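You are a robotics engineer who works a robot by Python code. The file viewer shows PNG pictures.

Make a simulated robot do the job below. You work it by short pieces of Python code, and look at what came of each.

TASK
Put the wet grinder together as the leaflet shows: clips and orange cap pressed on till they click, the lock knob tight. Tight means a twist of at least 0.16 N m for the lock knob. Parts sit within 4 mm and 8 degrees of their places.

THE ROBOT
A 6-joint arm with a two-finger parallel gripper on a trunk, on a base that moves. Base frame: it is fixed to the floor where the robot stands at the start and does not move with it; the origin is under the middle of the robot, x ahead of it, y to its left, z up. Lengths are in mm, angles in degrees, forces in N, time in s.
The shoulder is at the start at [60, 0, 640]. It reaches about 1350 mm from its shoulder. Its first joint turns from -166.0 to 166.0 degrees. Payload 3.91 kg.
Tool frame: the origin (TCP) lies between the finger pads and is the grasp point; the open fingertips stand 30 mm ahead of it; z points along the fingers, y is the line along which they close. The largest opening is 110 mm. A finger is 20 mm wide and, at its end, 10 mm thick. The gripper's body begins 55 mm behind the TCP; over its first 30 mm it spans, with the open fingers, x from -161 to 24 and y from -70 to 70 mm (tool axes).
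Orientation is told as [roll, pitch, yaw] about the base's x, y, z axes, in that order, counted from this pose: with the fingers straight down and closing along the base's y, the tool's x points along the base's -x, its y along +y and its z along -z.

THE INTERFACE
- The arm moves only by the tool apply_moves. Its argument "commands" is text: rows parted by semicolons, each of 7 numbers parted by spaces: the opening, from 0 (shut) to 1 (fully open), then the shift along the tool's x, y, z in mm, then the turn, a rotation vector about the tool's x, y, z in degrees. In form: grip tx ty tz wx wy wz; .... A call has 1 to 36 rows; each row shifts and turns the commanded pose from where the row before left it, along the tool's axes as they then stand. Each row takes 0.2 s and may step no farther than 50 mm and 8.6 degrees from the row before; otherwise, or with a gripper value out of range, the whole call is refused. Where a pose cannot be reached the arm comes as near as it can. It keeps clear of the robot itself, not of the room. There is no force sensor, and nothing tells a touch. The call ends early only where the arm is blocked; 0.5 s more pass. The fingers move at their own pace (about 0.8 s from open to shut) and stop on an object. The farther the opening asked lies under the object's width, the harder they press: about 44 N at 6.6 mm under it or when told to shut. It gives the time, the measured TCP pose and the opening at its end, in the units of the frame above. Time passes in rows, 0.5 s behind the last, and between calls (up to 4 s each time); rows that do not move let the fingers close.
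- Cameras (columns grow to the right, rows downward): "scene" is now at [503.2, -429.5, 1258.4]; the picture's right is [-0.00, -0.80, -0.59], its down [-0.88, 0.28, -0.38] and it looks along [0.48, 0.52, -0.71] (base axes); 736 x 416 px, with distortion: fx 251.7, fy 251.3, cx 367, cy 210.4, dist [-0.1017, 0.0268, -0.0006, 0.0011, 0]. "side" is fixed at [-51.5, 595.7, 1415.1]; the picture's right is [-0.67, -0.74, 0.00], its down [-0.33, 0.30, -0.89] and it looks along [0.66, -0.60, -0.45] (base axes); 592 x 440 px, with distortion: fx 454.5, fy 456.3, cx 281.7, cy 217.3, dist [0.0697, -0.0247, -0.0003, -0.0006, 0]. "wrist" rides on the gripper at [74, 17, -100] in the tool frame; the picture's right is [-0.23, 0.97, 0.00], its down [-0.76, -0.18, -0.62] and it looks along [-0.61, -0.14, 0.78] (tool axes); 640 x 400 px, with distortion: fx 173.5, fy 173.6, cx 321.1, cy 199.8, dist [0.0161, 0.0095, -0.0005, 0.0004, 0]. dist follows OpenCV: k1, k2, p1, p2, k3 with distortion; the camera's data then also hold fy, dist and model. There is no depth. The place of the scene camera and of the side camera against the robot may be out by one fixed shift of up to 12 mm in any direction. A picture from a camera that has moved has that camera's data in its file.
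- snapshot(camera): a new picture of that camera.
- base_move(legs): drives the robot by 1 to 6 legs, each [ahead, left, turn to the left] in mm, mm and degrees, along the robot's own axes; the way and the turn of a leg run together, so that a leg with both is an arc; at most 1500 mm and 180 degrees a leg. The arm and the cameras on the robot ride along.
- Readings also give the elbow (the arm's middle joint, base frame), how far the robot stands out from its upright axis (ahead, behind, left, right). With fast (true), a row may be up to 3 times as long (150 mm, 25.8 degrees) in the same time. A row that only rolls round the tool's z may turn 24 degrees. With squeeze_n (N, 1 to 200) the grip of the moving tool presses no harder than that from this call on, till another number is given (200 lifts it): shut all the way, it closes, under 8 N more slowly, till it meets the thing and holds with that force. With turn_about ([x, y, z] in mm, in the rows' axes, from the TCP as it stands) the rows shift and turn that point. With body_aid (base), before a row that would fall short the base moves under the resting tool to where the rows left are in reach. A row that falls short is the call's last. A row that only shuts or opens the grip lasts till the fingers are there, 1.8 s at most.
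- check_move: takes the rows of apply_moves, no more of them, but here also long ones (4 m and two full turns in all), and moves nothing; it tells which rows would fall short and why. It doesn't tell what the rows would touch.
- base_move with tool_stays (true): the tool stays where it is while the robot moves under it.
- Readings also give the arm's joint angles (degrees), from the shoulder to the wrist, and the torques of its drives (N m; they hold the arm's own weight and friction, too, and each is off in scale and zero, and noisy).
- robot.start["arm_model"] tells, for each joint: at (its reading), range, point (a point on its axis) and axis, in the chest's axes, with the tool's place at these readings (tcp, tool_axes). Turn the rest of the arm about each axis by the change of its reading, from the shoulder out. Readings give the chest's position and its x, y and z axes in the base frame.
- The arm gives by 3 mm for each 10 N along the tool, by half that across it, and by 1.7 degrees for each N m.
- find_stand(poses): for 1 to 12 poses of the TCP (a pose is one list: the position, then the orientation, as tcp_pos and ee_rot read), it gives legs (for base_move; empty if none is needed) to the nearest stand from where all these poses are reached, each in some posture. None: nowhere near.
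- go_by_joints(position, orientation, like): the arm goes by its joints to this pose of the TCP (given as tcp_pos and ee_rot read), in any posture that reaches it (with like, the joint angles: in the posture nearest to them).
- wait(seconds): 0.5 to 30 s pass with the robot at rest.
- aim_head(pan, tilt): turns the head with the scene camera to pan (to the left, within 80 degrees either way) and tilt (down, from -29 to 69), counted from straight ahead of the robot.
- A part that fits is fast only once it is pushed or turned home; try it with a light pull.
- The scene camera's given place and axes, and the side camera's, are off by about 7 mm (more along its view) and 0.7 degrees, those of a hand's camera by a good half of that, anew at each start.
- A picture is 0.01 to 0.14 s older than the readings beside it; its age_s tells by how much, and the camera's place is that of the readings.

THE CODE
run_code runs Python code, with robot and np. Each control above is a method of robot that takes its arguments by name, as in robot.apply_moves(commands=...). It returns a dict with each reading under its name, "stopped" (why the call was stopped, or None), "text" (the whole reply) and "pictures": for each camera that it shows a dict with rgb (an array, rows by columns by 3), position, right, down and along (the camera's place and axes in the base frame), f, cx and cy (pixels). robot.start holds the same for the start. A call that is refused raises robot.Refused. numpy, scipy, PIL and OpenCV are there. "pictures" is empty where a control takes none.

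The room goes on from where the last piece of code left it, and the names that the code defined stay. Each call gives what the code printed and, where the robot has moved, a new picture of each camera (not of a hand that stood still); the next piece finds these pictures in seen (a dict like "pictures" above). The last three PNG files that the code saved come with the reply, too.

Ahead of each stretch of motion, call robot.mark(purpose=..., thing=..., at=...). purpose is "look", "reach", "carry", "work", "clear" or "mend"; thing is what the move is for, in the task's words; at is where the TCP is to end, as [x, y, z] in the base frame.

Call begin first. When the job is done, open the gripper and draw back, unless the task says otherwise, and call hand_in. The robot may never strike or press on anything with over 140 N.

Request:
begin()

```text
The code runs in /workdir/runs/start0.
time_s: 0.0
tcp_pos: [341.5, -478.4, 1196.6]
ee_rot: [0.0, 0.1, 0.0]
gripper_width: 109.9
joint angles: [59.5, -1.4, 0.0, 78.2, 0.0, 103.1, -59.5]
joint torques: [1.21, -22.13, 0.67, -23.94, 0.5, 0.26, 0.16]
elbow: [74.6, -25.9, 1233.9]
robot x, y, heading: [-1.4, -2.2, -0.0]
stands out: [506.0, 305.0, 305.0, 550.0]
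chest position: [62.5, -2.1, 639.2]
chest axes: [[1.0, 0.0, -0.0019], [0.0, 1.0, 0.0016], [0.0019, -0.0016, 1.0]]
head pan, tilt: [36.4, -28.6]
at 0 s; pictures: scene, wrist, side
```

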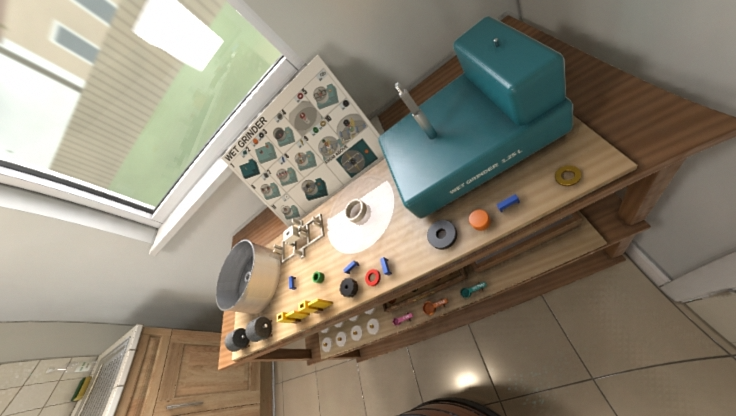

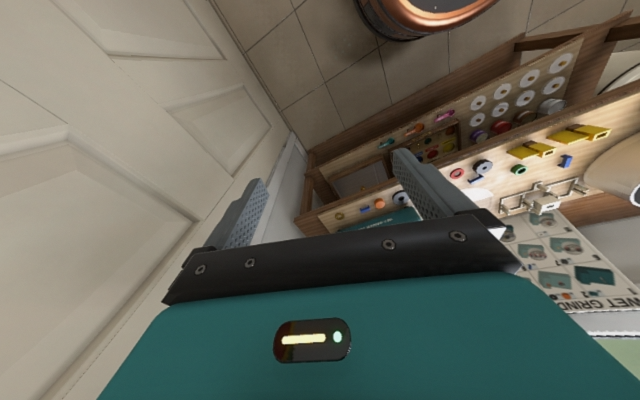

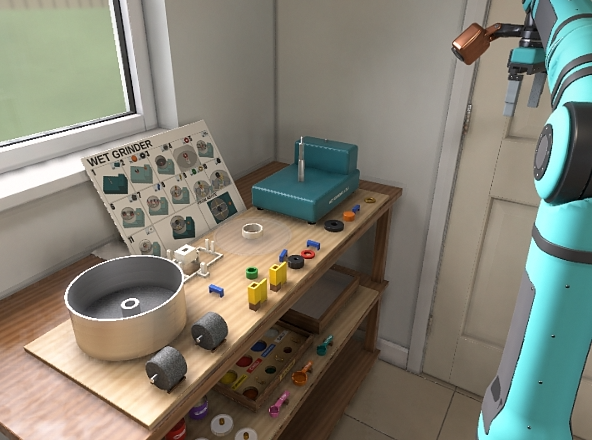

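```python
import json, cv2
from PIL import Image
s=robot.start
for k,v in s.items():
    if k not in('pictures',): print(k, v)
for k,p in s['pictures'].items():
    print(k,{a:b for a,b in p.items() if a!='rgb'}, p['rgb'].shape)
def crop(img,box,z,name):
    x0,y0,x1,y1=box
    c=img[y0:y1,x0:x1]
    Image.fromarray(c).resize((int((x1-x0)*z),int((y1-y0)*z)),Image.BICUBIC).save(name)
crop(s['pictures']['scene']['rgb'],(205,40,405,240),5,'a.png')
crop(s['pictures']['side']['rgb'],(60,110,260,270),6,'b.png')
crop(s['pictures']['scene']['rgb'],(200,150,620,380),3.5,'c.png')
```

```text
stopped None
text time_s: 0.0
tcp_pos: [341.5, -478.4, 1196.6]
ee_rot: [0.0, 0.1, 0.0]
gripper_width: 109.9
joint angles: [59.5, -1.4, 0.0, 78.2, 0.0, 103.1, -59.5]
joint torques: [1.21, -22.13, 0.67, -23.94, 0.5, 0.26, 0.16]
elbow: [74.6, -25.9, 1233.9]
robot x, y, heading: [-1.4, -2.2, -0.0]
stands out: [506.0, 305.0, 305.0, 550.0]
chest position: [62.5, -2.1, 639.2]
chest axes: [[1.0, 0.0, -0.0019], [0.0, 1.0, 0.0016], [0.0019, -0.0016, 1.0]]
head pan, tilt: [36.4, -28.6]
time_s 0.0
tcp_pos [341.5, -478.4, 1196.6]
ee_rot [0.0, 0.1, 0.0]
gripper_width 109.9
joint angles [59.5, -1.4, 0.0, 78.2, 0.0, 103.1, -59.5]
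joint torques [1.21, -22.13, 0.67, -23.94, 0.5, 0.26, 0.16]
elbow [74.6, -25.9, 1233.9]
robot x, y, heading [-1.4, -2.2, -0.0]
stands out [506.0, 305.0, 305.0, 550.0]
chest position [62.5, -2.1, 639.2]
chest axes [[1.0, 0.0, -0.0019], [0.0, 1.0, 0.0016], [0.0019, -0.0016, 1.0]]
head pan, tilt [36.4, -28.6]
arm_model {'at': [59.54, -1.39, 0.0, 78.2, 0.02, 103.13, -59.53], 'range': [[-164.0, 164.0], [-84.0, 118.0], [0.0, 0.0], [2.0, 147.0], [-164.0, 164.0], [-115.0, 115.0], [-172.0, 172.0]], 'point': [[-0.9, 0.8, -149.4], [-1.2, 1.0, 0.6], [-3.7, 5.0, 178.4], [13.8, -25.5, 594.5], [94.7, -163.2, 679.8], [278.2, -475.4, 765.5], [278.4, -475.5, 695.5]], 'axis': [[0.0019, -0.0016, -1.0], [0.862, 0.5069, 0.0008], [0.0, 0.0, 0.0], [0.862, 0.5069, 0.0008], [0.4931, -0.8389, 0.2304], [0.8619, 0.507, 0.0012], [0.0027, -0.0022, -1.0]], 'slides': [False, False, False, False, False, False, False], 'tcp': [278.8, -475.8, 560.5], 'tool_axes': [[-1.0, 0.0, -0.0027], [0.0, 1.0, -0.0022], [0.0027, -0.0022, -1.0]]}
scene {'position': array([ 503.2, -429.5, 1258.4]), 'right': array([-7.000e-04, -8.046e-01, -5.938e-01]), 'down': array([-0.878 ,  0.2847, -0.3848]), 'along': array([ 0.4787,  0.5211, -0.7066]), 'f': 251.7, 'cx': 367.0, 'cy': 210.4, 'fy': 251.3, 'dist': array([-0.1017,  0.0268, -0.0006,  0.0011,  0.    ]), 'model': 'radial', 'age_s': 0.042} (416, 736, 3)
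wrist {'position': array([ 269.1, -463.5, 1297.4]), 'right': array([0.2275, 0.9737, 0.0011]), 'down': array([ 0.7615, -0.1787,  0.6231]), 'along': array([ 0.607 , -0.1408, -0.7822]), 'f': 173.5, 'cx': 321.1, 'cy': 199.8, 'fy': 173.6, 'dist': array([ 0.0161,  0.0095, -0.0005,  0.0004,  0.    ]), 'model': 'radial', 'age_s': 0.027} (400, 640, 3)
side {'position': array([ -51.5,  595.7, 1415.1]), 'right': array([-0.6729, -0.7397,  0.    ]), 'down': array([-0.3349,  0.3047, -0.8916]), 'along': array([ 0.6595, -0.6   , -0.4528]), 'f': 454.5, 'cx': 281.7, 'cy': 217.3, 'fy': 456.3, 'dist': array([ 0.0697, -0.0247, -0.0003, -0.0006,  0.    ]), 'model': 'radial', 'age_s': 0.118} (440, 592, 3)
at 0 s; pictures: a.png, b.png, c.png
```

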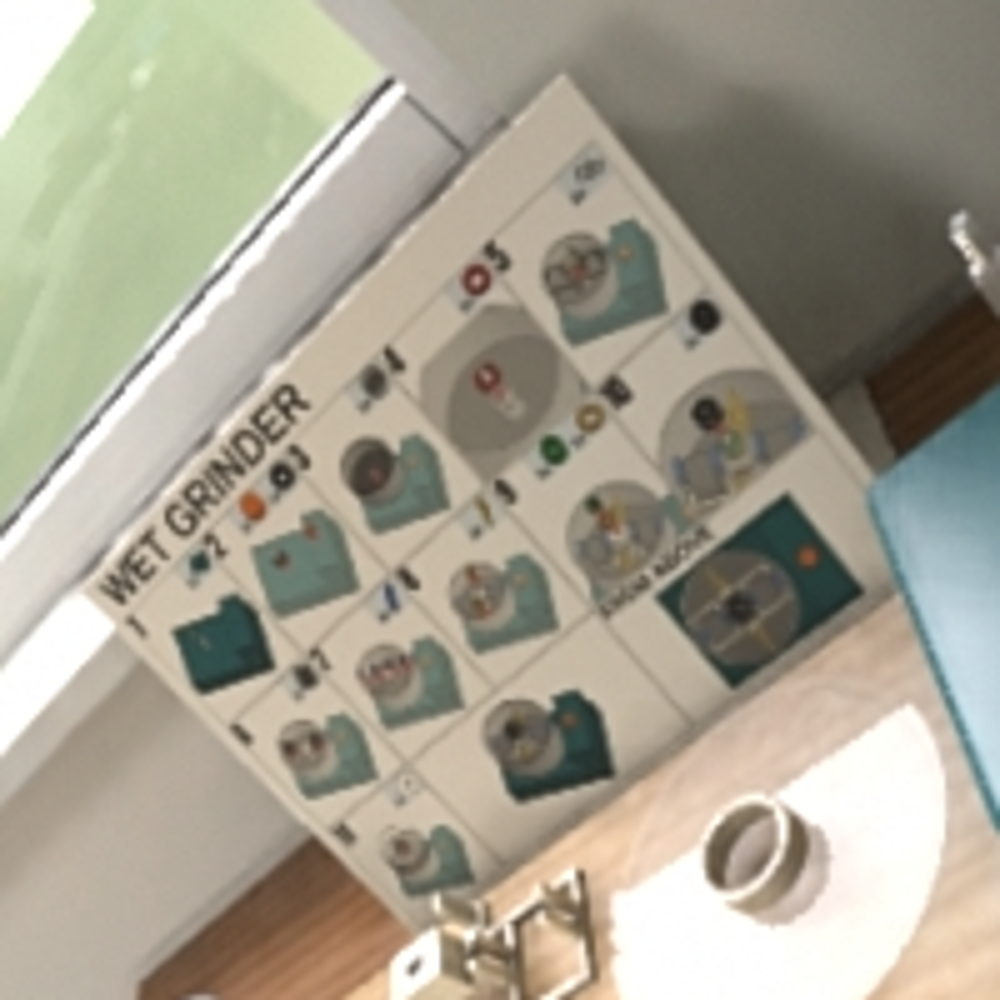

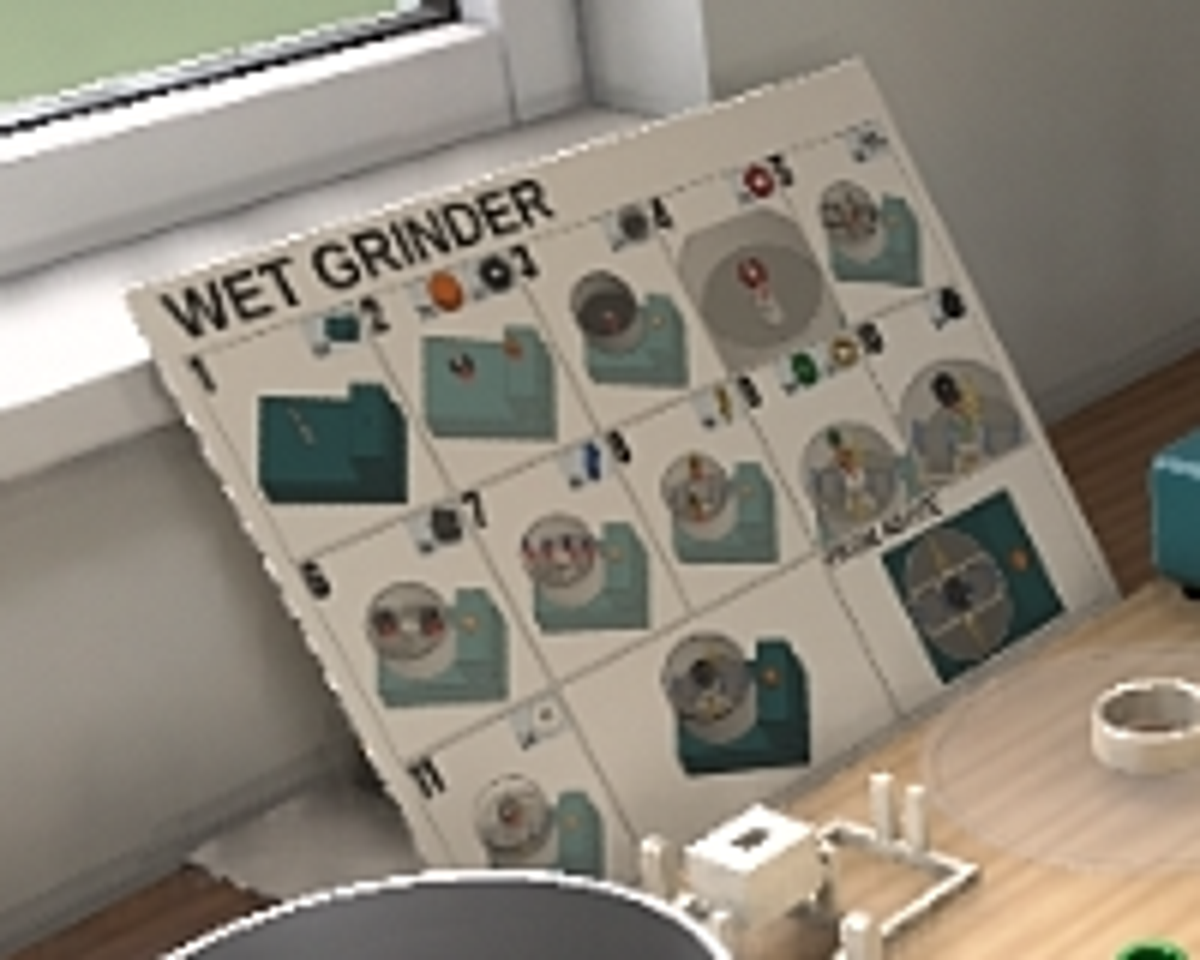

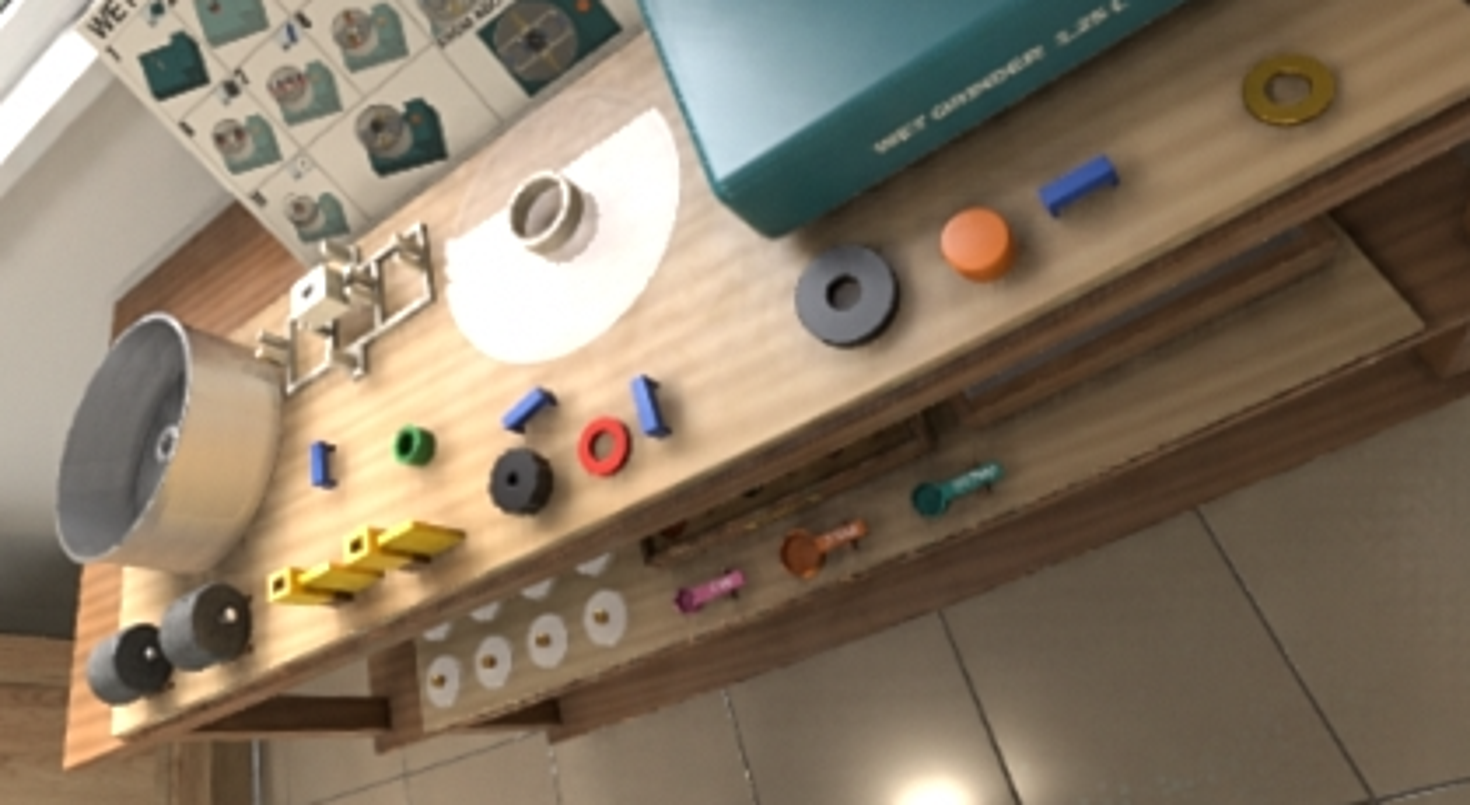

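```python
crop(s['pictures']['side']['rgb'],(420,0,592,200),5,'a.png')
crop(s['pictures']['side']['rgb'],(40,200,300,410),5,'b.png')
crop(s['pictures']['side']['rgb'],(200,120,420,320),5.5,'c.png')
```

```text
at 0 s; pictures: a.png, b.png, c.png
```

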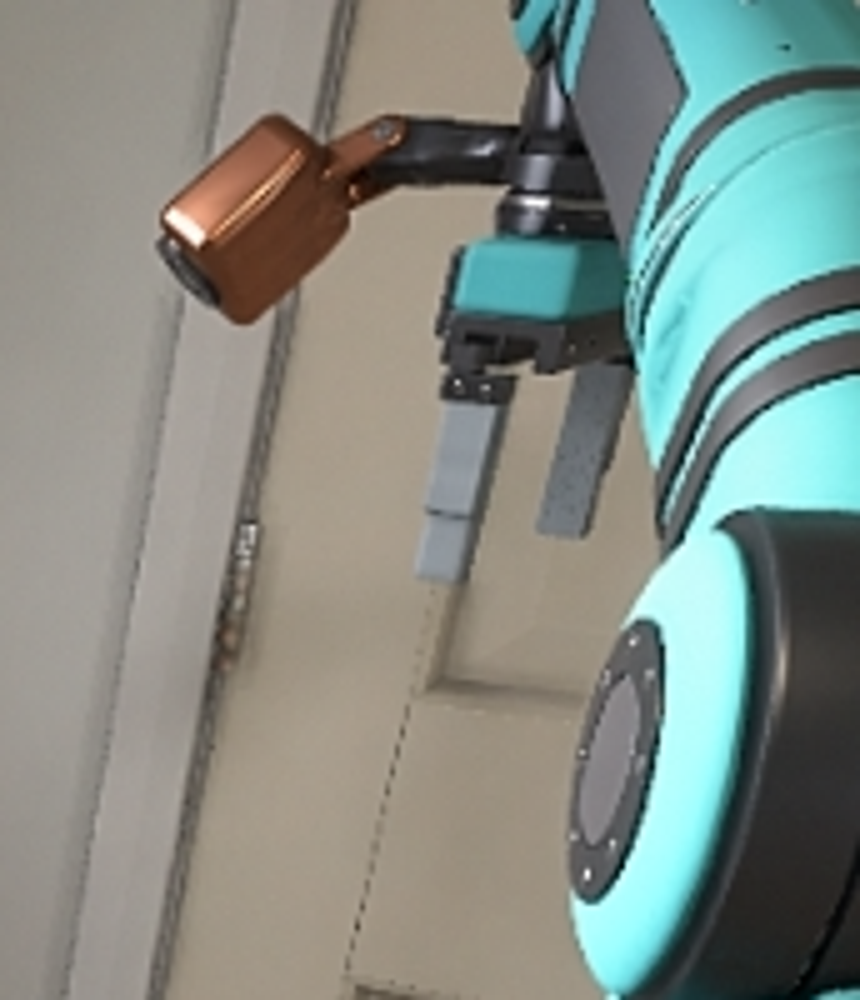

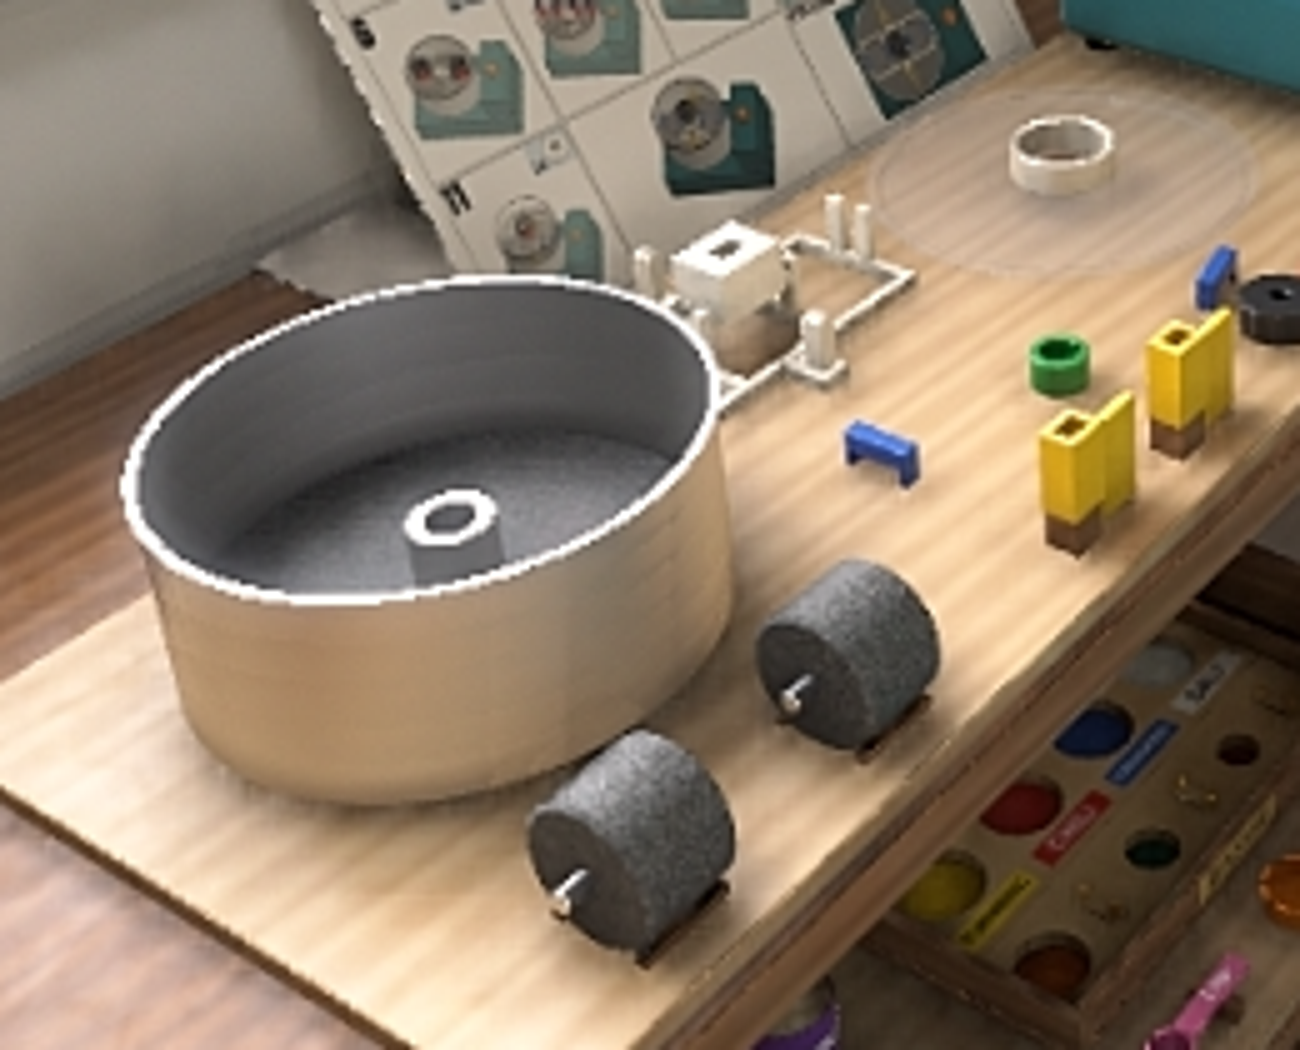

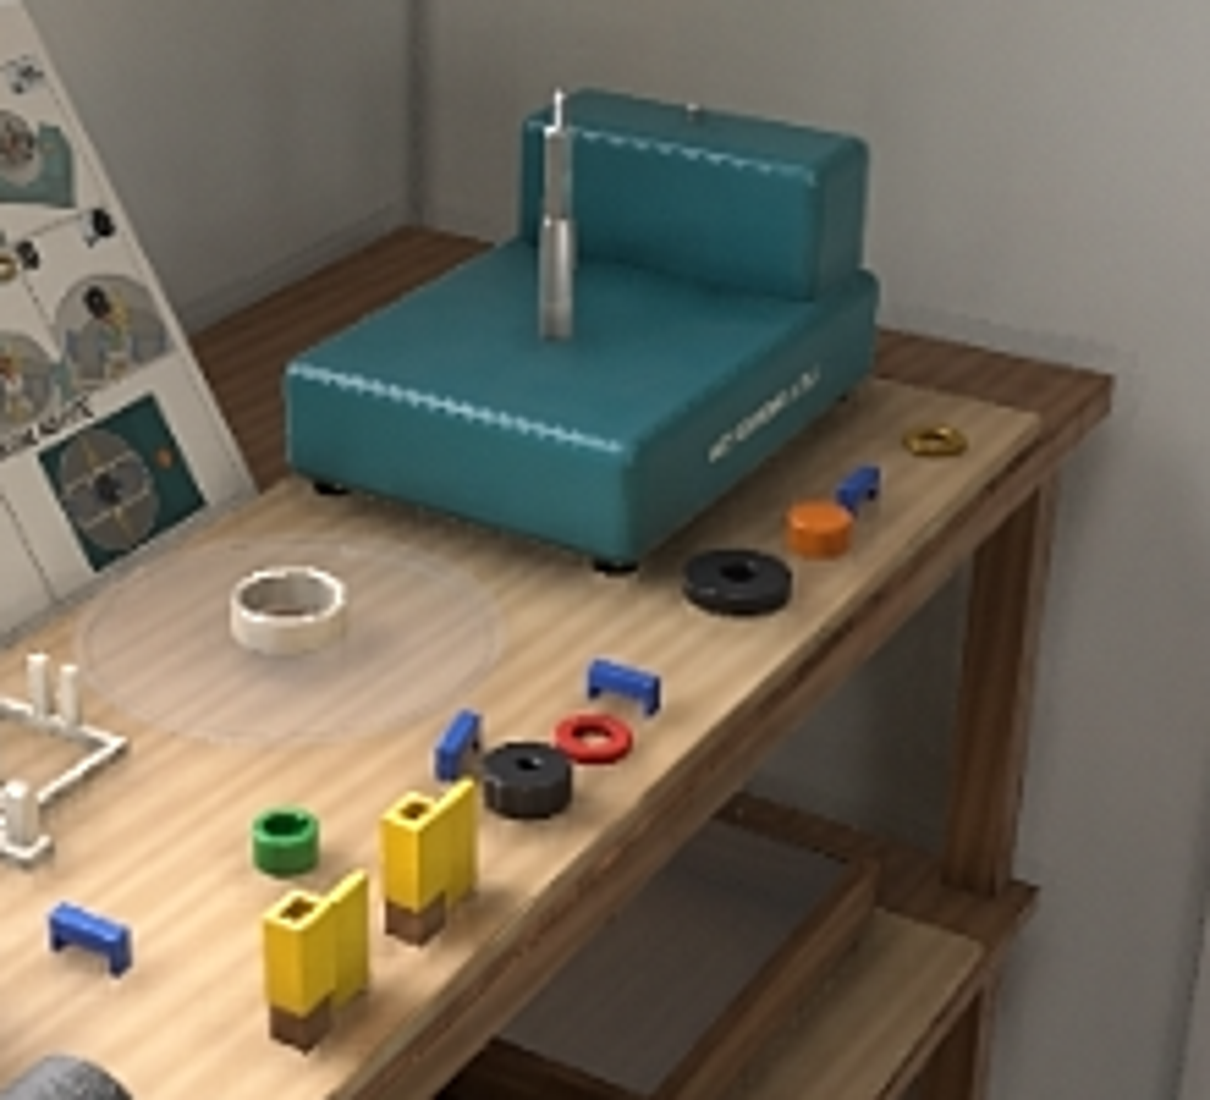

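```python
from scipy.spatial.transform import Rotation as Rot
from scipy.optimize import least_squares
np.set_printoptions(precision=2,suppress=True,linewidth=160)
def camK(p): return np.array([[p['f'],0,p['cx']],[0,p['fy'],p['cy']],[0,0,1.]])
def camR(p):
    M=np.array([p['right'],p['down'],p['along']],float).T
    u,_,vt=np.linalg.svd(M); return u@vt
def ray(p,uv):
    n=cv2.undistortPointsIter(np.array([[uv]],float),camK(p),np.array(p['dist'],float),None,None,(cv2.TERM_CRITERIA_COUNT|cv2.TERM_CRITERIA_EPS,100,1e-9))[0,0]
    d=camR(p)@np.array([n[0],n[1],1.]); return np.array(p['position'],float),d/np.linalg.norm(d)
def proj(p,X):
    X=np.atleast_2d(np.array(X,float)); Xc=(X-np.array(p['position']))@camR(p)
    x=Xc[:,0]/Xc[:,2]; y=Xc[:,1]/Xc[:,2]; k1,k2,p1,p2,k3=p['dist']; r2=x*x+y*y
    d=1+k1*r2+k2*r2**2+k3*r2**3
    xd=x*d+2*p1*x*y+p2*(r2+2*x*x); yd=y*d+p1*(r2+2*y*y)+2*p2*x*y
    return np.stack([p['f']*xd+p['cx'],p['fy']*yd+p['cy']],1)
def onz(p,uv,z):
    o,d=ray(p,uv); return o+d*(z-o[2])/d[2]
def tri(obs):
    A=np.zeros((3,3));b=np.zeros(3);rs=[ray(p,uv) for p,uv in obs]
    for o,d in rs:
        M=np.eye(3)-np.outer(d,d);A+=M;b+=M@o
    X=np.linalg.solve(A,b)
    return X,np.array([np.linalg.norm(np.cross(X-o,d)) for o,d in rs])
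def uc(box,z,XY): return (box[0]+(XY[0]+.5)/z-.5,box[1]+(XY[1]+.5)/z-.5)
S0=s['pictures']['scene'];D0=s['pictures']['side'];W0=s['pictures']['wrist']
sc=lambda XY:uc((200,150),3.5,XY); sd=lambda XY:uc((200,120),5.5,XY); sb=lambda XY:uc((40,200),5,XY)
pts={'ring':(sc((845,292)),sd((738,570))),'orange':(sc((975,240)),sd((819,515))),'gold':(sc((1289,88)),sd((935,437))),'red':(sc((603,446)),sd((594,735))),
'knob':(sc((513,480)),sd((528,764))),'green':(sc((407,444)),sd((286,823))),'lidring':(sc((541,208)),sd((289,592))),
'scr1':(sc((357,547)),sd((412,808))),'scr2':(sc((279,584)),sd((298,908))),'hub':(sc((308,292)),sb((727,248))),'drumtube':(sc((166,445)),sb((451,516))),
'clipA':(sc((1078,180)),sd((859,478))),'clipB':(sc((645,405)),sd((624,673))),'clipC':(sc((526,408)),sd((458,735))),'clipD':(sc((318,463)),sd((90,922))),
'shaft top':((397,84),sd((559,93))),'shaft base':((432,134),sd((557,337))),'pin':((496,41),sd((693,106))),
'axle1':(sc((232,612)),None),'board corner':((637,166),sd((1040,415))),'leaf TL':(uc((205,40),5,(80,585)),uc((60,110),6,(128,292))),'leaf TR':(uc((205,40),5,(563,73)),uc((60,110),6,(862,58)))}
for k,(a,b) in pts.items():
    if b is None: continue
    print(k,*tri([(S0,a),(D0,b)]))
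```

```text
ring [ 694.27 -281.57  816.8 ] [0.64 0.64]
orange [ 702.66 -355.12  820.56] [0.54 0.54]
gold [ 743.69 -509.62  804.18] [0. 0.]
red [ 634.21 -115.45  813.67] [1.18 1.18]
knob [617.58 -57.16 830.3 ] [1.09 1.09]
green [656.07  47.79 827.41] [0.88 0.88]
lidring [807.26 -76.62 833.19] [0.6 0.6]
scr1 [579.89  42.58 868.55] [0.02 0.02]
scr2 [558.76 119.36 869.37] [1.27 1.27]
hub [786.13 142.89 863.48] [1.86 1.86]
drumtube [684.84 328.13 861.59] [1.37 1.37]
clipA [ 720.2  -409.65  818.66] [0.66 0.66]
clipB [ 651.74 -153.34  823.91] [0.73 0.73]
clipC [665.85 -59.62 822.4 ] [1.19 1.19]
clipD [654.57 149.35 826.98] [1.19 1.19]
shaft top [ 872.42 -320.05 1023.79] [3.9 3.9]
shaft base [ 872.33 -320.13  884.99] [5.26 5.26]
pin [ 917.   -476.14  973.16] [3.31 3.31]
board corner [ 729.41 -595.2   796.43] [1.38 1.38]
leaf TL [ 996.07  262.98 1062.78] [4.26 4.26]
leaf TR [1106.21 -139.33 1061.16] [4.48 4.48]
at 0 s; pictures: none, as the robot has not moved
```

```python
import pickle,os
R0=np.diag([-1.,1,-1])
def RPY(r,p,y): return Rot.from_euler('xyz',[r,p,y],degrees=True).as_matrix()@R0
def Y(y): return RPY(0,0,y)
def rpy(R): return Rot.from_matrix(R@R0.T).as_euler('xyz',degrees=True)
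def Rz(a): return Rot.from_euler('z',a,degrees=True).as_matrix()
class St: pass
C=St(); C.p=np.array(s['tcp_pos'],float); C.R=Y(0); C.g=1.0
LOG=[dict(tag='start',p=C.p.copy(),R=C.R.copy(),g=1.0,r={k:v for k,v in s.items() if k not in('pictures','text')},pics=s['pictures'])]
def rows_from(poses,p=None,R=None):
    p=C.p if p is None else p; R=C.R if R is None else R; out=[]
    for (q,Q,g) in poses:
        t=R.T@(q-p); w=Rot.from_matrix(R.T@Q).as_rotvec(degrees=True)
        out.append('%.4f %.3f %.3f %.3f %.4f %.4f %.4f'%(g,*t,*w)); p,R=q,Q
    return out
def plan(wps,v=45,w=8.0,blend=40,acc=16,vend=None):
    """wps: list of (pos,R,grip[,speed per row]); rounded corners, eased speed; returns poses, one per row"""
    P=[C.p]+[np.array(x[0],float) for x in wps]; Rs=[C.R]+[x[1] for x in wps]; G=[C.g]+[x[2] for x in wps]
    V=[x[3] if len(x)>3 else v for x in wps]
    n=len(wps); rv=[Rot.from_matrix(Rs[i+1]@Rs[i].T).as_rotvec() for i in range(n)]
    L=[max(np.linalg.norm(P[i+1]-P[i]),np.degrees(np.linalg.norm(rv[i]))*v/w*0.5,1e-3) for i in range(n)]
    S=np.r_[0,np.cumsum(L)]; bl=blend if hasattr(blend,'__len__') else [blend]*(n-1)
    b=[0]+[min(bl[i],L[i]*(0.5 if i>0 else 0.9),L[i+1]*(0.5 if i<n-2 else 0.9)) for i in range(n-1)]+[0]
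    def ramp(x,bb):
        if bb<=0: return max(x,0)
        return 0 if x<-bb else (x if x>bb else (x+bb)**2/(4*bb))
    def at(sv):
        p=P[0].copy();R=Rs[0];g=G[0]
        for i in range(n):
            f=(ramp(sv-S[i],b[i])-ramp(sv-S[i+1],b[i+1]))/L[i]
            p=p+f*(P[i+1]-P[i]); R=Rot.from_rotvec(f*rv[i]).as_matrix()@R; g+=f*(G[i+1]-G[i])
        return p,R,float(np.clip(g,0,1))
    N=int(max(40,S[-1]/1.0)); ss=np.linspace(0,S[-1],N+1); D=[at(x) for x in ss]; ds=S[-1]/N
    vm=np.zeros(N)
    for k in range(N):
        i=min(np.searchsorted(S,(ss[k]+ss[k+1])/2)-1,n-1)
        dp=np.linalg.norm(D[k+1][0]-D[k][0]); da=np.degrees(np.linalg.norm(Rot.from_matrix(D[k+1][1]@D[k][1].T).as_rotvec()))
        vm[k]=ds/max(dp/V[i],da/w,1e-6)
    vm[0]=min(vm[0],np.sqrt(acc*ds)); vm[-1]=min(vm[-1],np.sqrt(acc*ds))
    for k in range(1,N): vm[k]=min(vm[k],np.sqrt(vm[k-1]**2+2*acc*ds))
    for k in range(N-2,-1,-1): vm[k]=min(vm[k],np.sqrt(vm[k+1]**2+2*acc*ds))
    T=np.r_[0,np.cumsum(ds/vm)]; m=int(np.ceil(T[-1]-1e-6))
    out=[at(np.interp(T[-1]*(j+1)/m,T,ss)) for j in range(m)]
    out[-1]=(P[-1],Rs[-1],G[-1]); return out
def show(r):
    mp=np.array(r['tcp_pos']); mR=RPY(*r['ee_rot'])
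    print('t',r['time_s'],'cmd',C.p,rpy(C.R),'| err',mp-C.p,Rot.from_matrix(mR@C.R.T).as_rotvec(degrees=True),'w',r['gripper_width'],'stop',r['stopped'])
    print('   q',r['joint angles'],'tau',r['joint torques'])
def rec(r,tag):
    LOG.append(dict(tag=tag,p=C.p.copy(),R=C.R.copy(),g=C.g,r={k:v for k,v in r.items() if k not in('pictures',)},pics=dict(r.get('pictures') or {})))
    return LOG[-1]
def run(poses,tag='',quiet=False,**kw):
    for i in range(0,len(poses),36):
        ch=poses[i:i+36]; r=robot.apply_moves(commands='; '.join(rows_from(ch)),**kw)
        C.p,C.R,C.g=np.array(ch[-1][0],float),ch[-1][1],ch[-1][2]
        if r['stopped']: print('STOPPED',r['text']); break
    rec(r,tag)
    if not quiet: print('[%d] %s rows %d'%(len(LOG)-1,tag,len(poses)),end=' '); show(r)
    return r
def chk(poses):
    r=robot.check_move(commands='; '.join(rows_from(poses[-36:] if len(poses)>36 else poses))); print(r['text'])
def snap(cams=('scene','wrist','side')):
    for c in cams: LOG[-1]['pics'][c]=robot.snapshot(camera=c)['pictures'][c]
    return LOG[-1]['pics']
# drum rim and leaflet foot
for XY in [(125,480),(330,601),(600,545),(718,390),(490,277),(250,335)]:
    print('rim',[onz(D0,sb(XY),z)[:2] for z in (900,915)])
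print('leaf foot',onz(D0,uc((60,110),6,(1122,598)),805),onz(S0,uc((205,40),5,(420,925)),805))
print(proj(D0,[503.2,-429.5,1258.4]),proj(D0,C.p))
chk([(np.array([656,30,1040.]),Y(-32),1)])
for z in (1080,1120,1160): chk([(np.array([872,-320,z]),Y(0),1)])
chk([(np.array([917,-476,1040.]),Y(0),1)])
```

```text
rim [array([733.13, 424.14]), array([710.28, 429.13])]
rim [array([615.62, 398.09]), array([596.19, 403.85])]
rim [array([580.14, 315.77]), array([561.74, 323.92])]
rim [array([635.73, 233.98]), array([615.72, 244.51])]
rim [array([774.89, 260.51]), array([750.83, 270.27])]
rim [array([798.82, 352.46]), array([774.06, 359.54])]
leaf foot [ 949.9  -169.59  805.  ] [862.1  232.61 805.  ]
[[450.61  59.34]] [[526.9   94.55]]
every row is in reach
every row is in reach
every row is in reach
would fall short: row 1 (row 1: joint 5 at its end (1 is at the shoulder); short by 11.0 mm and 0.0 degrees; no clear posture reaches the last pose from here; it does with the base 200.0 mm ahead and 0.0 to the left; it does with the tool turned by [0.0, -30.0, 0.0] degrees about the base axes; with body_aid the robot looks for a place from which the rows are in reach)
would fall short: row 1 (row 1: joint 5 at its end (1 is at the shoulder); short by 14.0 mm and 0.0 degrees; no clear posture reaches the last pose from here; it does with the base 200.0 mm ahead and 0.0 to the left; it does with the tool turned by [-21.0, -21.0, 0.0] degrees about the base axes; with body_aid the robot looks for a place from which the rows are in reach)
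at 0 s; pictures: scene, wrist, side
```

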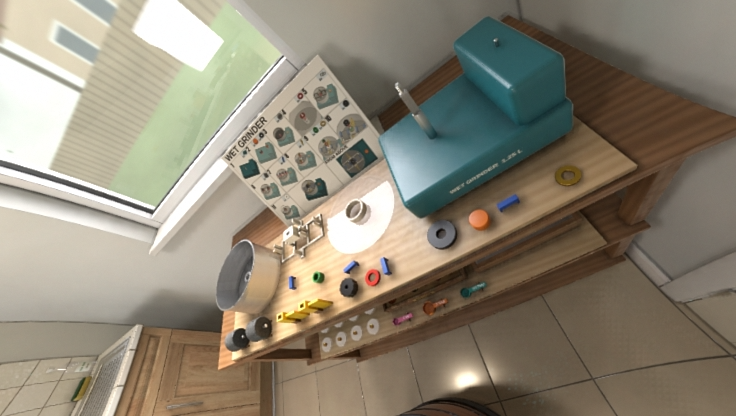

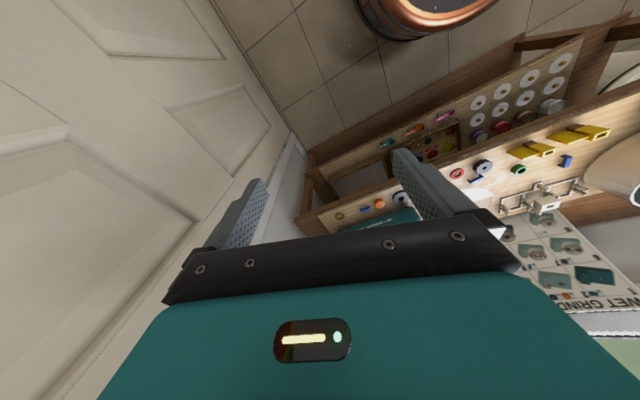

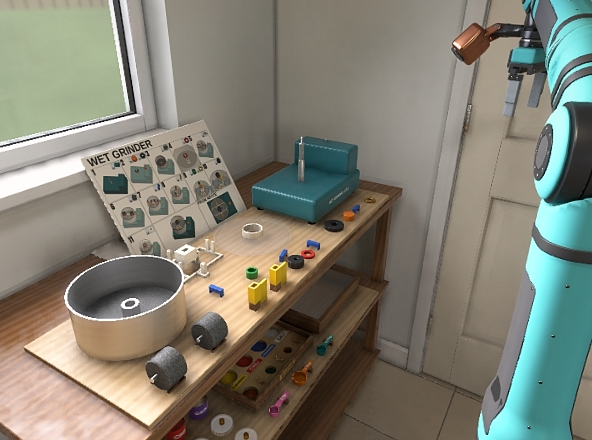

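```python
n_=np.array([.9646,.2639]);m_=np.array([.2639,-.9646])
for nm,X in [('table corner',onz(D0,sd((1113,378)),790)),('table back corner',onz(D0,sd((415,228)),790)),('board near corner',onz(D0,(153,427),803)),('board far-left',onz(D0,(25,347),803)),('shelf corner',onz(D0,sd((1037,888)),500)),('wall foot',onz(D0,(410,372),0)),('door foot',onz(D0,(478,400),0))]:
    print(nm,X,X[:2]@n_,X[:2]@m_)
X,e=tri([(S0,(649,225)),(D0,sd((1037,888)))]);print('shelf',X,e,X[:2]@n_)
print(robot.find_stand(poses=[[872,-320,1160,0,0,0],[917,-476,1080,0,0,0],[685,330,900,0,0,0],[559,119,860,0,0,0]])['text'])
```

```text
table corner [ 742.31 -687.91  790.  ] 534.4969578527739 859.4521478530792
table back corner [1243.53 -546.43  790.  ] 1055.309193910921 855.2580705088233
board near corner [446.05 412.04 803.  ] 538.9930025561073 -279.7431298877586
board far-left [767.83 501.93 803.  ] 873.1107102679545 -281.5294491551397
shelf corner [ 672.04 -562.58  500.  ] 499.7848705733711 720.017680951345
wall foot [ 625.31 -730.42    0.  ] 410.41298985753696 869.5776586866668
door foot [ 376.49 -803.19    0.  ] 151.20082514255103 874.1126489947014
shelf [ 752.63 -694.05  396.47] [1.31 1.31] 542.8317886889868
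legs: [[300.0, -300.0, 0.0]]
at 0 s; pictures: scene, wrist, side
```

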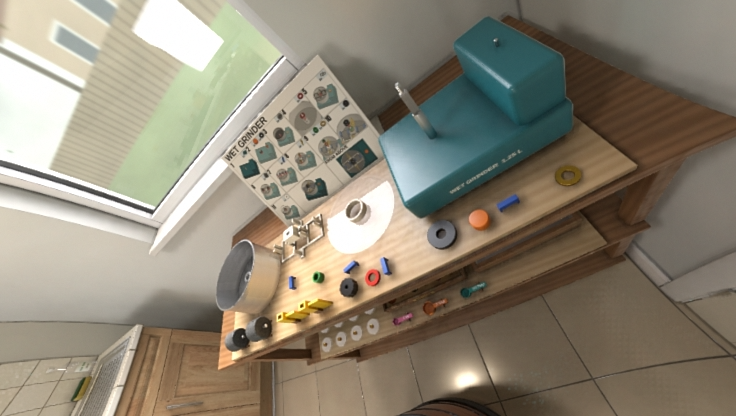

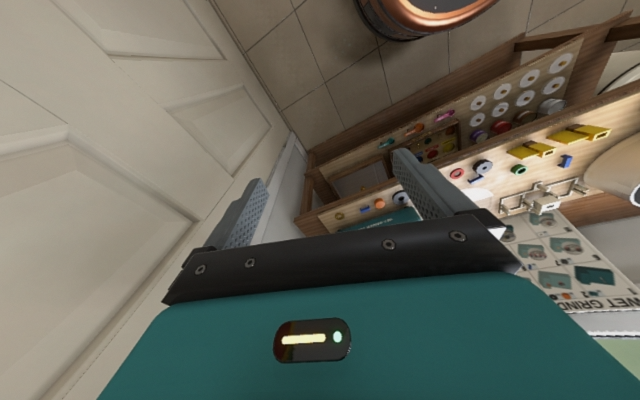

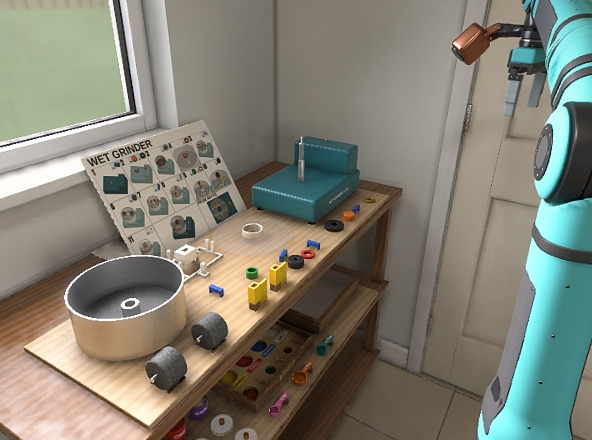

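```python
robot.mark(purpose='reach',thing='wet grinder (step up to the table)',at=[476,-548,1197])
r=robot.base_move(legs=[[135,-70,0]])
print(r['text'])
C.p=np.array(r['tcp_pos'],float); hd=r['robot x, y, heading'][2]; C.R=Y(hd)
rec(r,'base');
for k,p in r['pictures'].items(): print(k,{a:b for a,b in p.items() if a in('position','right','down','along')})
```

```text
time_s: 1.7
tcp_pos: [479.6, -550.1, 1195.7]
ee_rot: [0.0, 0.1, 0.1]
gripper_width: 109.9
joint angles: [59.5, -1.3, 0.0, 78.2, 0.0, 103.2, -59.5]
joint torques: [1.14, -22.83, 0.34, -24.91, 0.42, 0.29, 0.07]
elbow: [212.0, -96.5, 1232.1]
robot x, y, heading: [135.5, -72.6, 0.1]
stands out: [507.0, 305.0, 305.0, 550.0]
chest position: [196.8, -71.8, 639.8]
chest axes: [[1.0, 0.0012, -0.002], [-0.0012, 1.0, 0.0017], [0.002, -0.0017, 1.0]]
head pan, tilt: [36.4, -28.6]
at 2 s; pictures: scene, wrist, side
```

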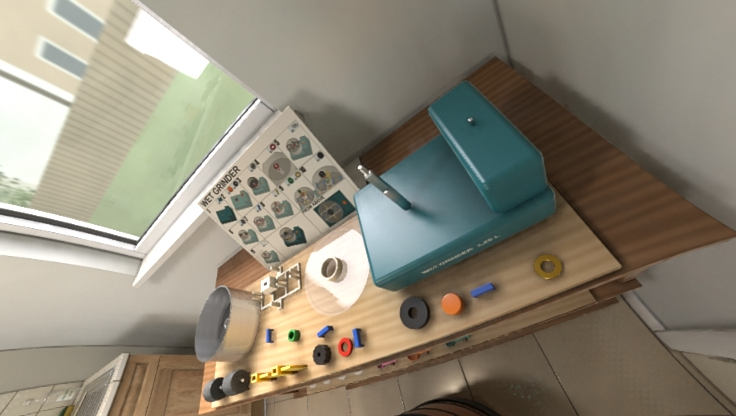

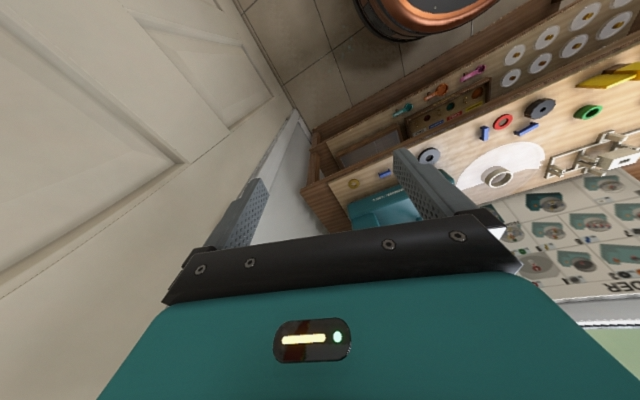

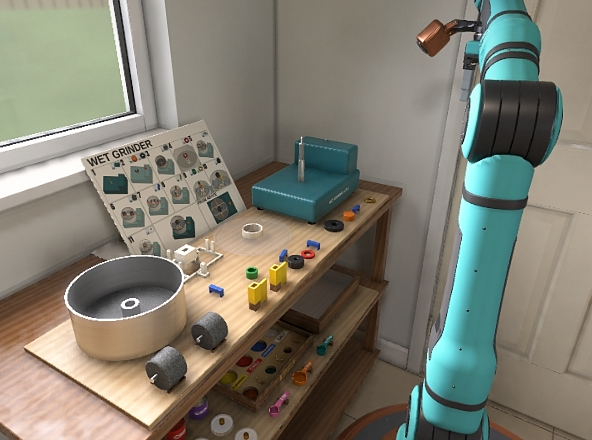

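```python
def cam_in_tool(e,c):
    p=e['pics'][c]; return e['R'].T@(np.array(p['position'])-e['p']), e['R'].T@camR(p)
for e in LOG:
    for c in('scene','wrist'): t,R=cam_in_tool(e,c); print(c,t,Rot.from_matrix(R).as_rotvec(degrees=True))
def virt(c,p,R,e=None):
    e=e or LOG[-1]; t,Rc=cam_in_tool(e,c); q=dict(e['pics'][c]); M=R@Rc
    q.update(position=p+R@t,right=M[:,0],down=M[:,1],along=M[:,2]); return q
leaf=np.array([[996,263,1062],[1106,-139,1061],[950,-170,805],[862,233,805]])
for p,R in [((692,3,990),Y(-32)),((690,-20,975),Y(-25)),((690,-30,960),RPY(0,-10,-20)),((700,-40,950),RPY(-10,-15,-12))]:
    q=virt('scene',np.array(p),R); print(p,q['position'],q['along'],proj(q,leaf).round().tolist())
```

```text
scene [-161.7   48.9  -61.8] [ -6.15 -48.39 -75.91]
wrist [  72.4   14.9 -100.8] [-27.45 -34.49  98.79]
Traceback (most recent call last):
  File "code7", line 5, in <module>
    for c in('scene','wrist'): t,R=cam_in_tool(e,c); print(c,t,Rot.from_matrix(R).as_rotvec(degrees=True))
                                   ~~~~~~~~~~~^^^^^
  File "code7", line 3, in cam_in_tool
    p=e['pics'][c]; return e['R'].T@(np.array(p['position'])-e['p']), e['R'].T@camR(p)
      ~~~~~~~~~^^^
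KeyError: 'scene'
at 2 s; pictures: none, as the robot has not moved
```

```python
LOG[-1]['pics']=dict(seen)
for e in LOG:
    for c in('scene','wrist'): t,R=cam_in_tool(e,c); print(c,t,Rot.from_matrix(R).as_rotvec(degrees=True))
def virt(c,p,R,e=None):
    e=e or LOG[-1]; t,Rc=cam_in_tool(e,c); q=dict(e['pics'][c]); M=R@Rc
    q.update(position=p+R@t,right=M[:,0],down=M[:,1],along=M[:,2]); return q
leaf=np.array([[996,263,1062],[1106,-139,1061],[950,-170,805],[862,233,805]])
for p,R in [((692,3,990),Y(-32)),((690,-20,975),Y(-25)),((690,-30,960),RPY(0,-10,-20)),((700,-40,950),RPY(-10,-15,-12))]:
    q=virt('scene',np.array(p),R); print(p,q['position'],q['along'],proj(q,leaf).round().tolist())
```

```text
scene [-161.7   48.9  -61.8] [ -6.15 -48.39 -75.91]
wrist [  72.4   14.9 -100.8] [-27.45 -34.49  98.79]
scene [-160.39   49.92  -62.1 ] [ -6.24 -48.36 -75.84]
wrist [  71.77   16.73 -102.1 ] [-27.41 -34.36  98.81]
(692, 3, 990) [ 854.47  -39.66 1052.1 ] [ 0.68  0.19 -0.71] [[-118.0, 435.0], [297.0, -139.0], [580.0, 151.0], [326.0, 489.0]]
(690, -20, 975) [ 856.46  -42.54 1037.1 ] [ 0.65  0.27 -0.71] [[-81.0, 350.0], [305.0, -301.0], [609.0, 144.0], [306.0, 456.0]]
(690, -30, 960) [ 845.37  -33.42 1049.01] [ 0.74  0.29 -0.61] [[43.0, 277.0], [412.0, -137.0], [651.0, 194.0], [300.0, 463.0]]
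(700, -40, 950) [ 850.71  -10.75 1042.21] [ 0.73  0.24 -0.64] [[-15.0, 193.0], [513.0, -170.0], [662.0, 243.0], [245.0, 453.0]]
at 2 s; pictures: none, as the robot has not moved
```

```python
def lf(u,v): return (1-v)*((1-u)*leaf[0]+u*leaf[1])+v*((1-u)*leaf[3]+u*leaf[2])
cells=np.array([lf(.3,.15),lf(.97,.15),lf(.97,.97),lf(.6,.97),lf(.2,.97),lf(.03,.6),lf(.7,.56)])
for p,R in [((680,-20,975),RPY(-10,-10,-15)),((690,-10,975),RPY(-15,-15,-10)),((690,0,965),RPY(-15,-15,-12)),((690,0,970),RPY(-20,-15,-5)),((695,10,975),RPY(-20,-12,-8))]:
    q=virt('scene',np.array(p),R); print(p,q['position'],q['along'],proj(q,cells).round().tolist())
```

```text
(680, -20, 975) [ 839.28   -0.62 1054.54] [ 0.69  0.22 -0.69] [[177.0, 148.0], [500.0, -86.0], [617.0, 204.0], [478.0, 298.0], [329.0, 386.0], [193.0, 350.0], [455.0, 155.0]]
(690, -10, 975) [ 841.74   28.53 1061.97] [ 0.72  0.2  -0.67] [[223.0, 129.0], [570.0, -48.0], [646.0, 245.0], [498.0, 321.0], [334.0, 395.0], [200.0, 340.0], [497.0, 176.0]]
(690, 0, 965) [ 842.99   33.21 1051.97] [ 0.73  0.17 -0.67] [[209.0, 120.0], [564.0, -65.0], [647.0, 234.0], [501.0, 317.0], [332.0, 400.0], [189.0, 346.0], [496.0, 165.0]]
(690, 0, 970) [ 839.63   55.32 1051.39] [ 0.7   0.19 -0.69] [[251.0, 77.0], [655.0, -85.0], [669.0, 251.0], [511.0, 314.0], [334.0, 376.0], [200.0, 305.0], [531.0, 162.0]]
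(695, 10, 975) [ 851.34   56.85 1048.73] [ 0.67  0.16 -0.72] [[224.0, 72.0], [658.0, -126.0], [660.0, 235.0], [510.0, 307.0], [333.0, 381.0], [186.0, 320.0], [526.0, 152.0]]
at 2 s; pictures: none, as the robot has not moved
```

```python
C.p=np.array([478.5,-550.3,1196.2])
tp=np.array([685,-25,975.]);tR=RPY(-15,-17,-12)
P=plan([(tp,tR,1)]); chk(P)
robot.mark(purpose='look',thing='leaflet',at=tp.tolist())
r=run(P,'leaflet'); print(list(r['pictures']))
pics=snap()
im=pics['scene']['rgb']
def rotcrop(img,c,ang,size,z,name):
    M=cv2.getRotationMatrix2D(c,ang,z); M[0,2]+=size[0]/2-c[0]; M[1,2]+=size[1]/2-c[1]
    Image.fromarray(cv2.warpAffine(img,M,size,flags=cv2.INTER_CUBIC)).save(name)
def rectify(p,O,U,V,w,h,res):
    a,b=np.meshgrid((np.arange(int(w*res))+.5)/res,(np.arange(int(h*res))+.5)/res)
    X=O+a[...,None]*U+b[...,None]*V; uv=proj(p,X.reshape(-1,3)).reshape(*a.shape,2).astype(np.float32)
    return cv2.remap(p['rgb'],uv[...,0],uv[...,1],cv2.INTER_CUBIC)
U=leaf[1]-leaf[0];U=U/np.linalg.norm(U);V=leaf[2]-leaf[1];V=V-U*(U@V);V/=np.linalg.norm(V)
Image.fromarray(rectify(pics['scene'],leaf[0]-10*U-10*V,U,V,440,330,3.6)).save('a.png')
```

```text
every row is in reach
[2] leaflet rows 17 t 6.2 cmd [685. -25. 975.] [-15. -17. -12.] | err [-0.1  2.2  1.5] [ 0.06  0.29 -0.  ] w 109.9 stop None
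   q [-13.9, -13.2, 0.0, 114.3, -21.9, 71.7, 33.8] tau [1.94, -12.19, 0.18, -24.83, -0.12, 0.0, 0.14]
[]
at 6 s; pictures: scene, wrist, side, a.png
```

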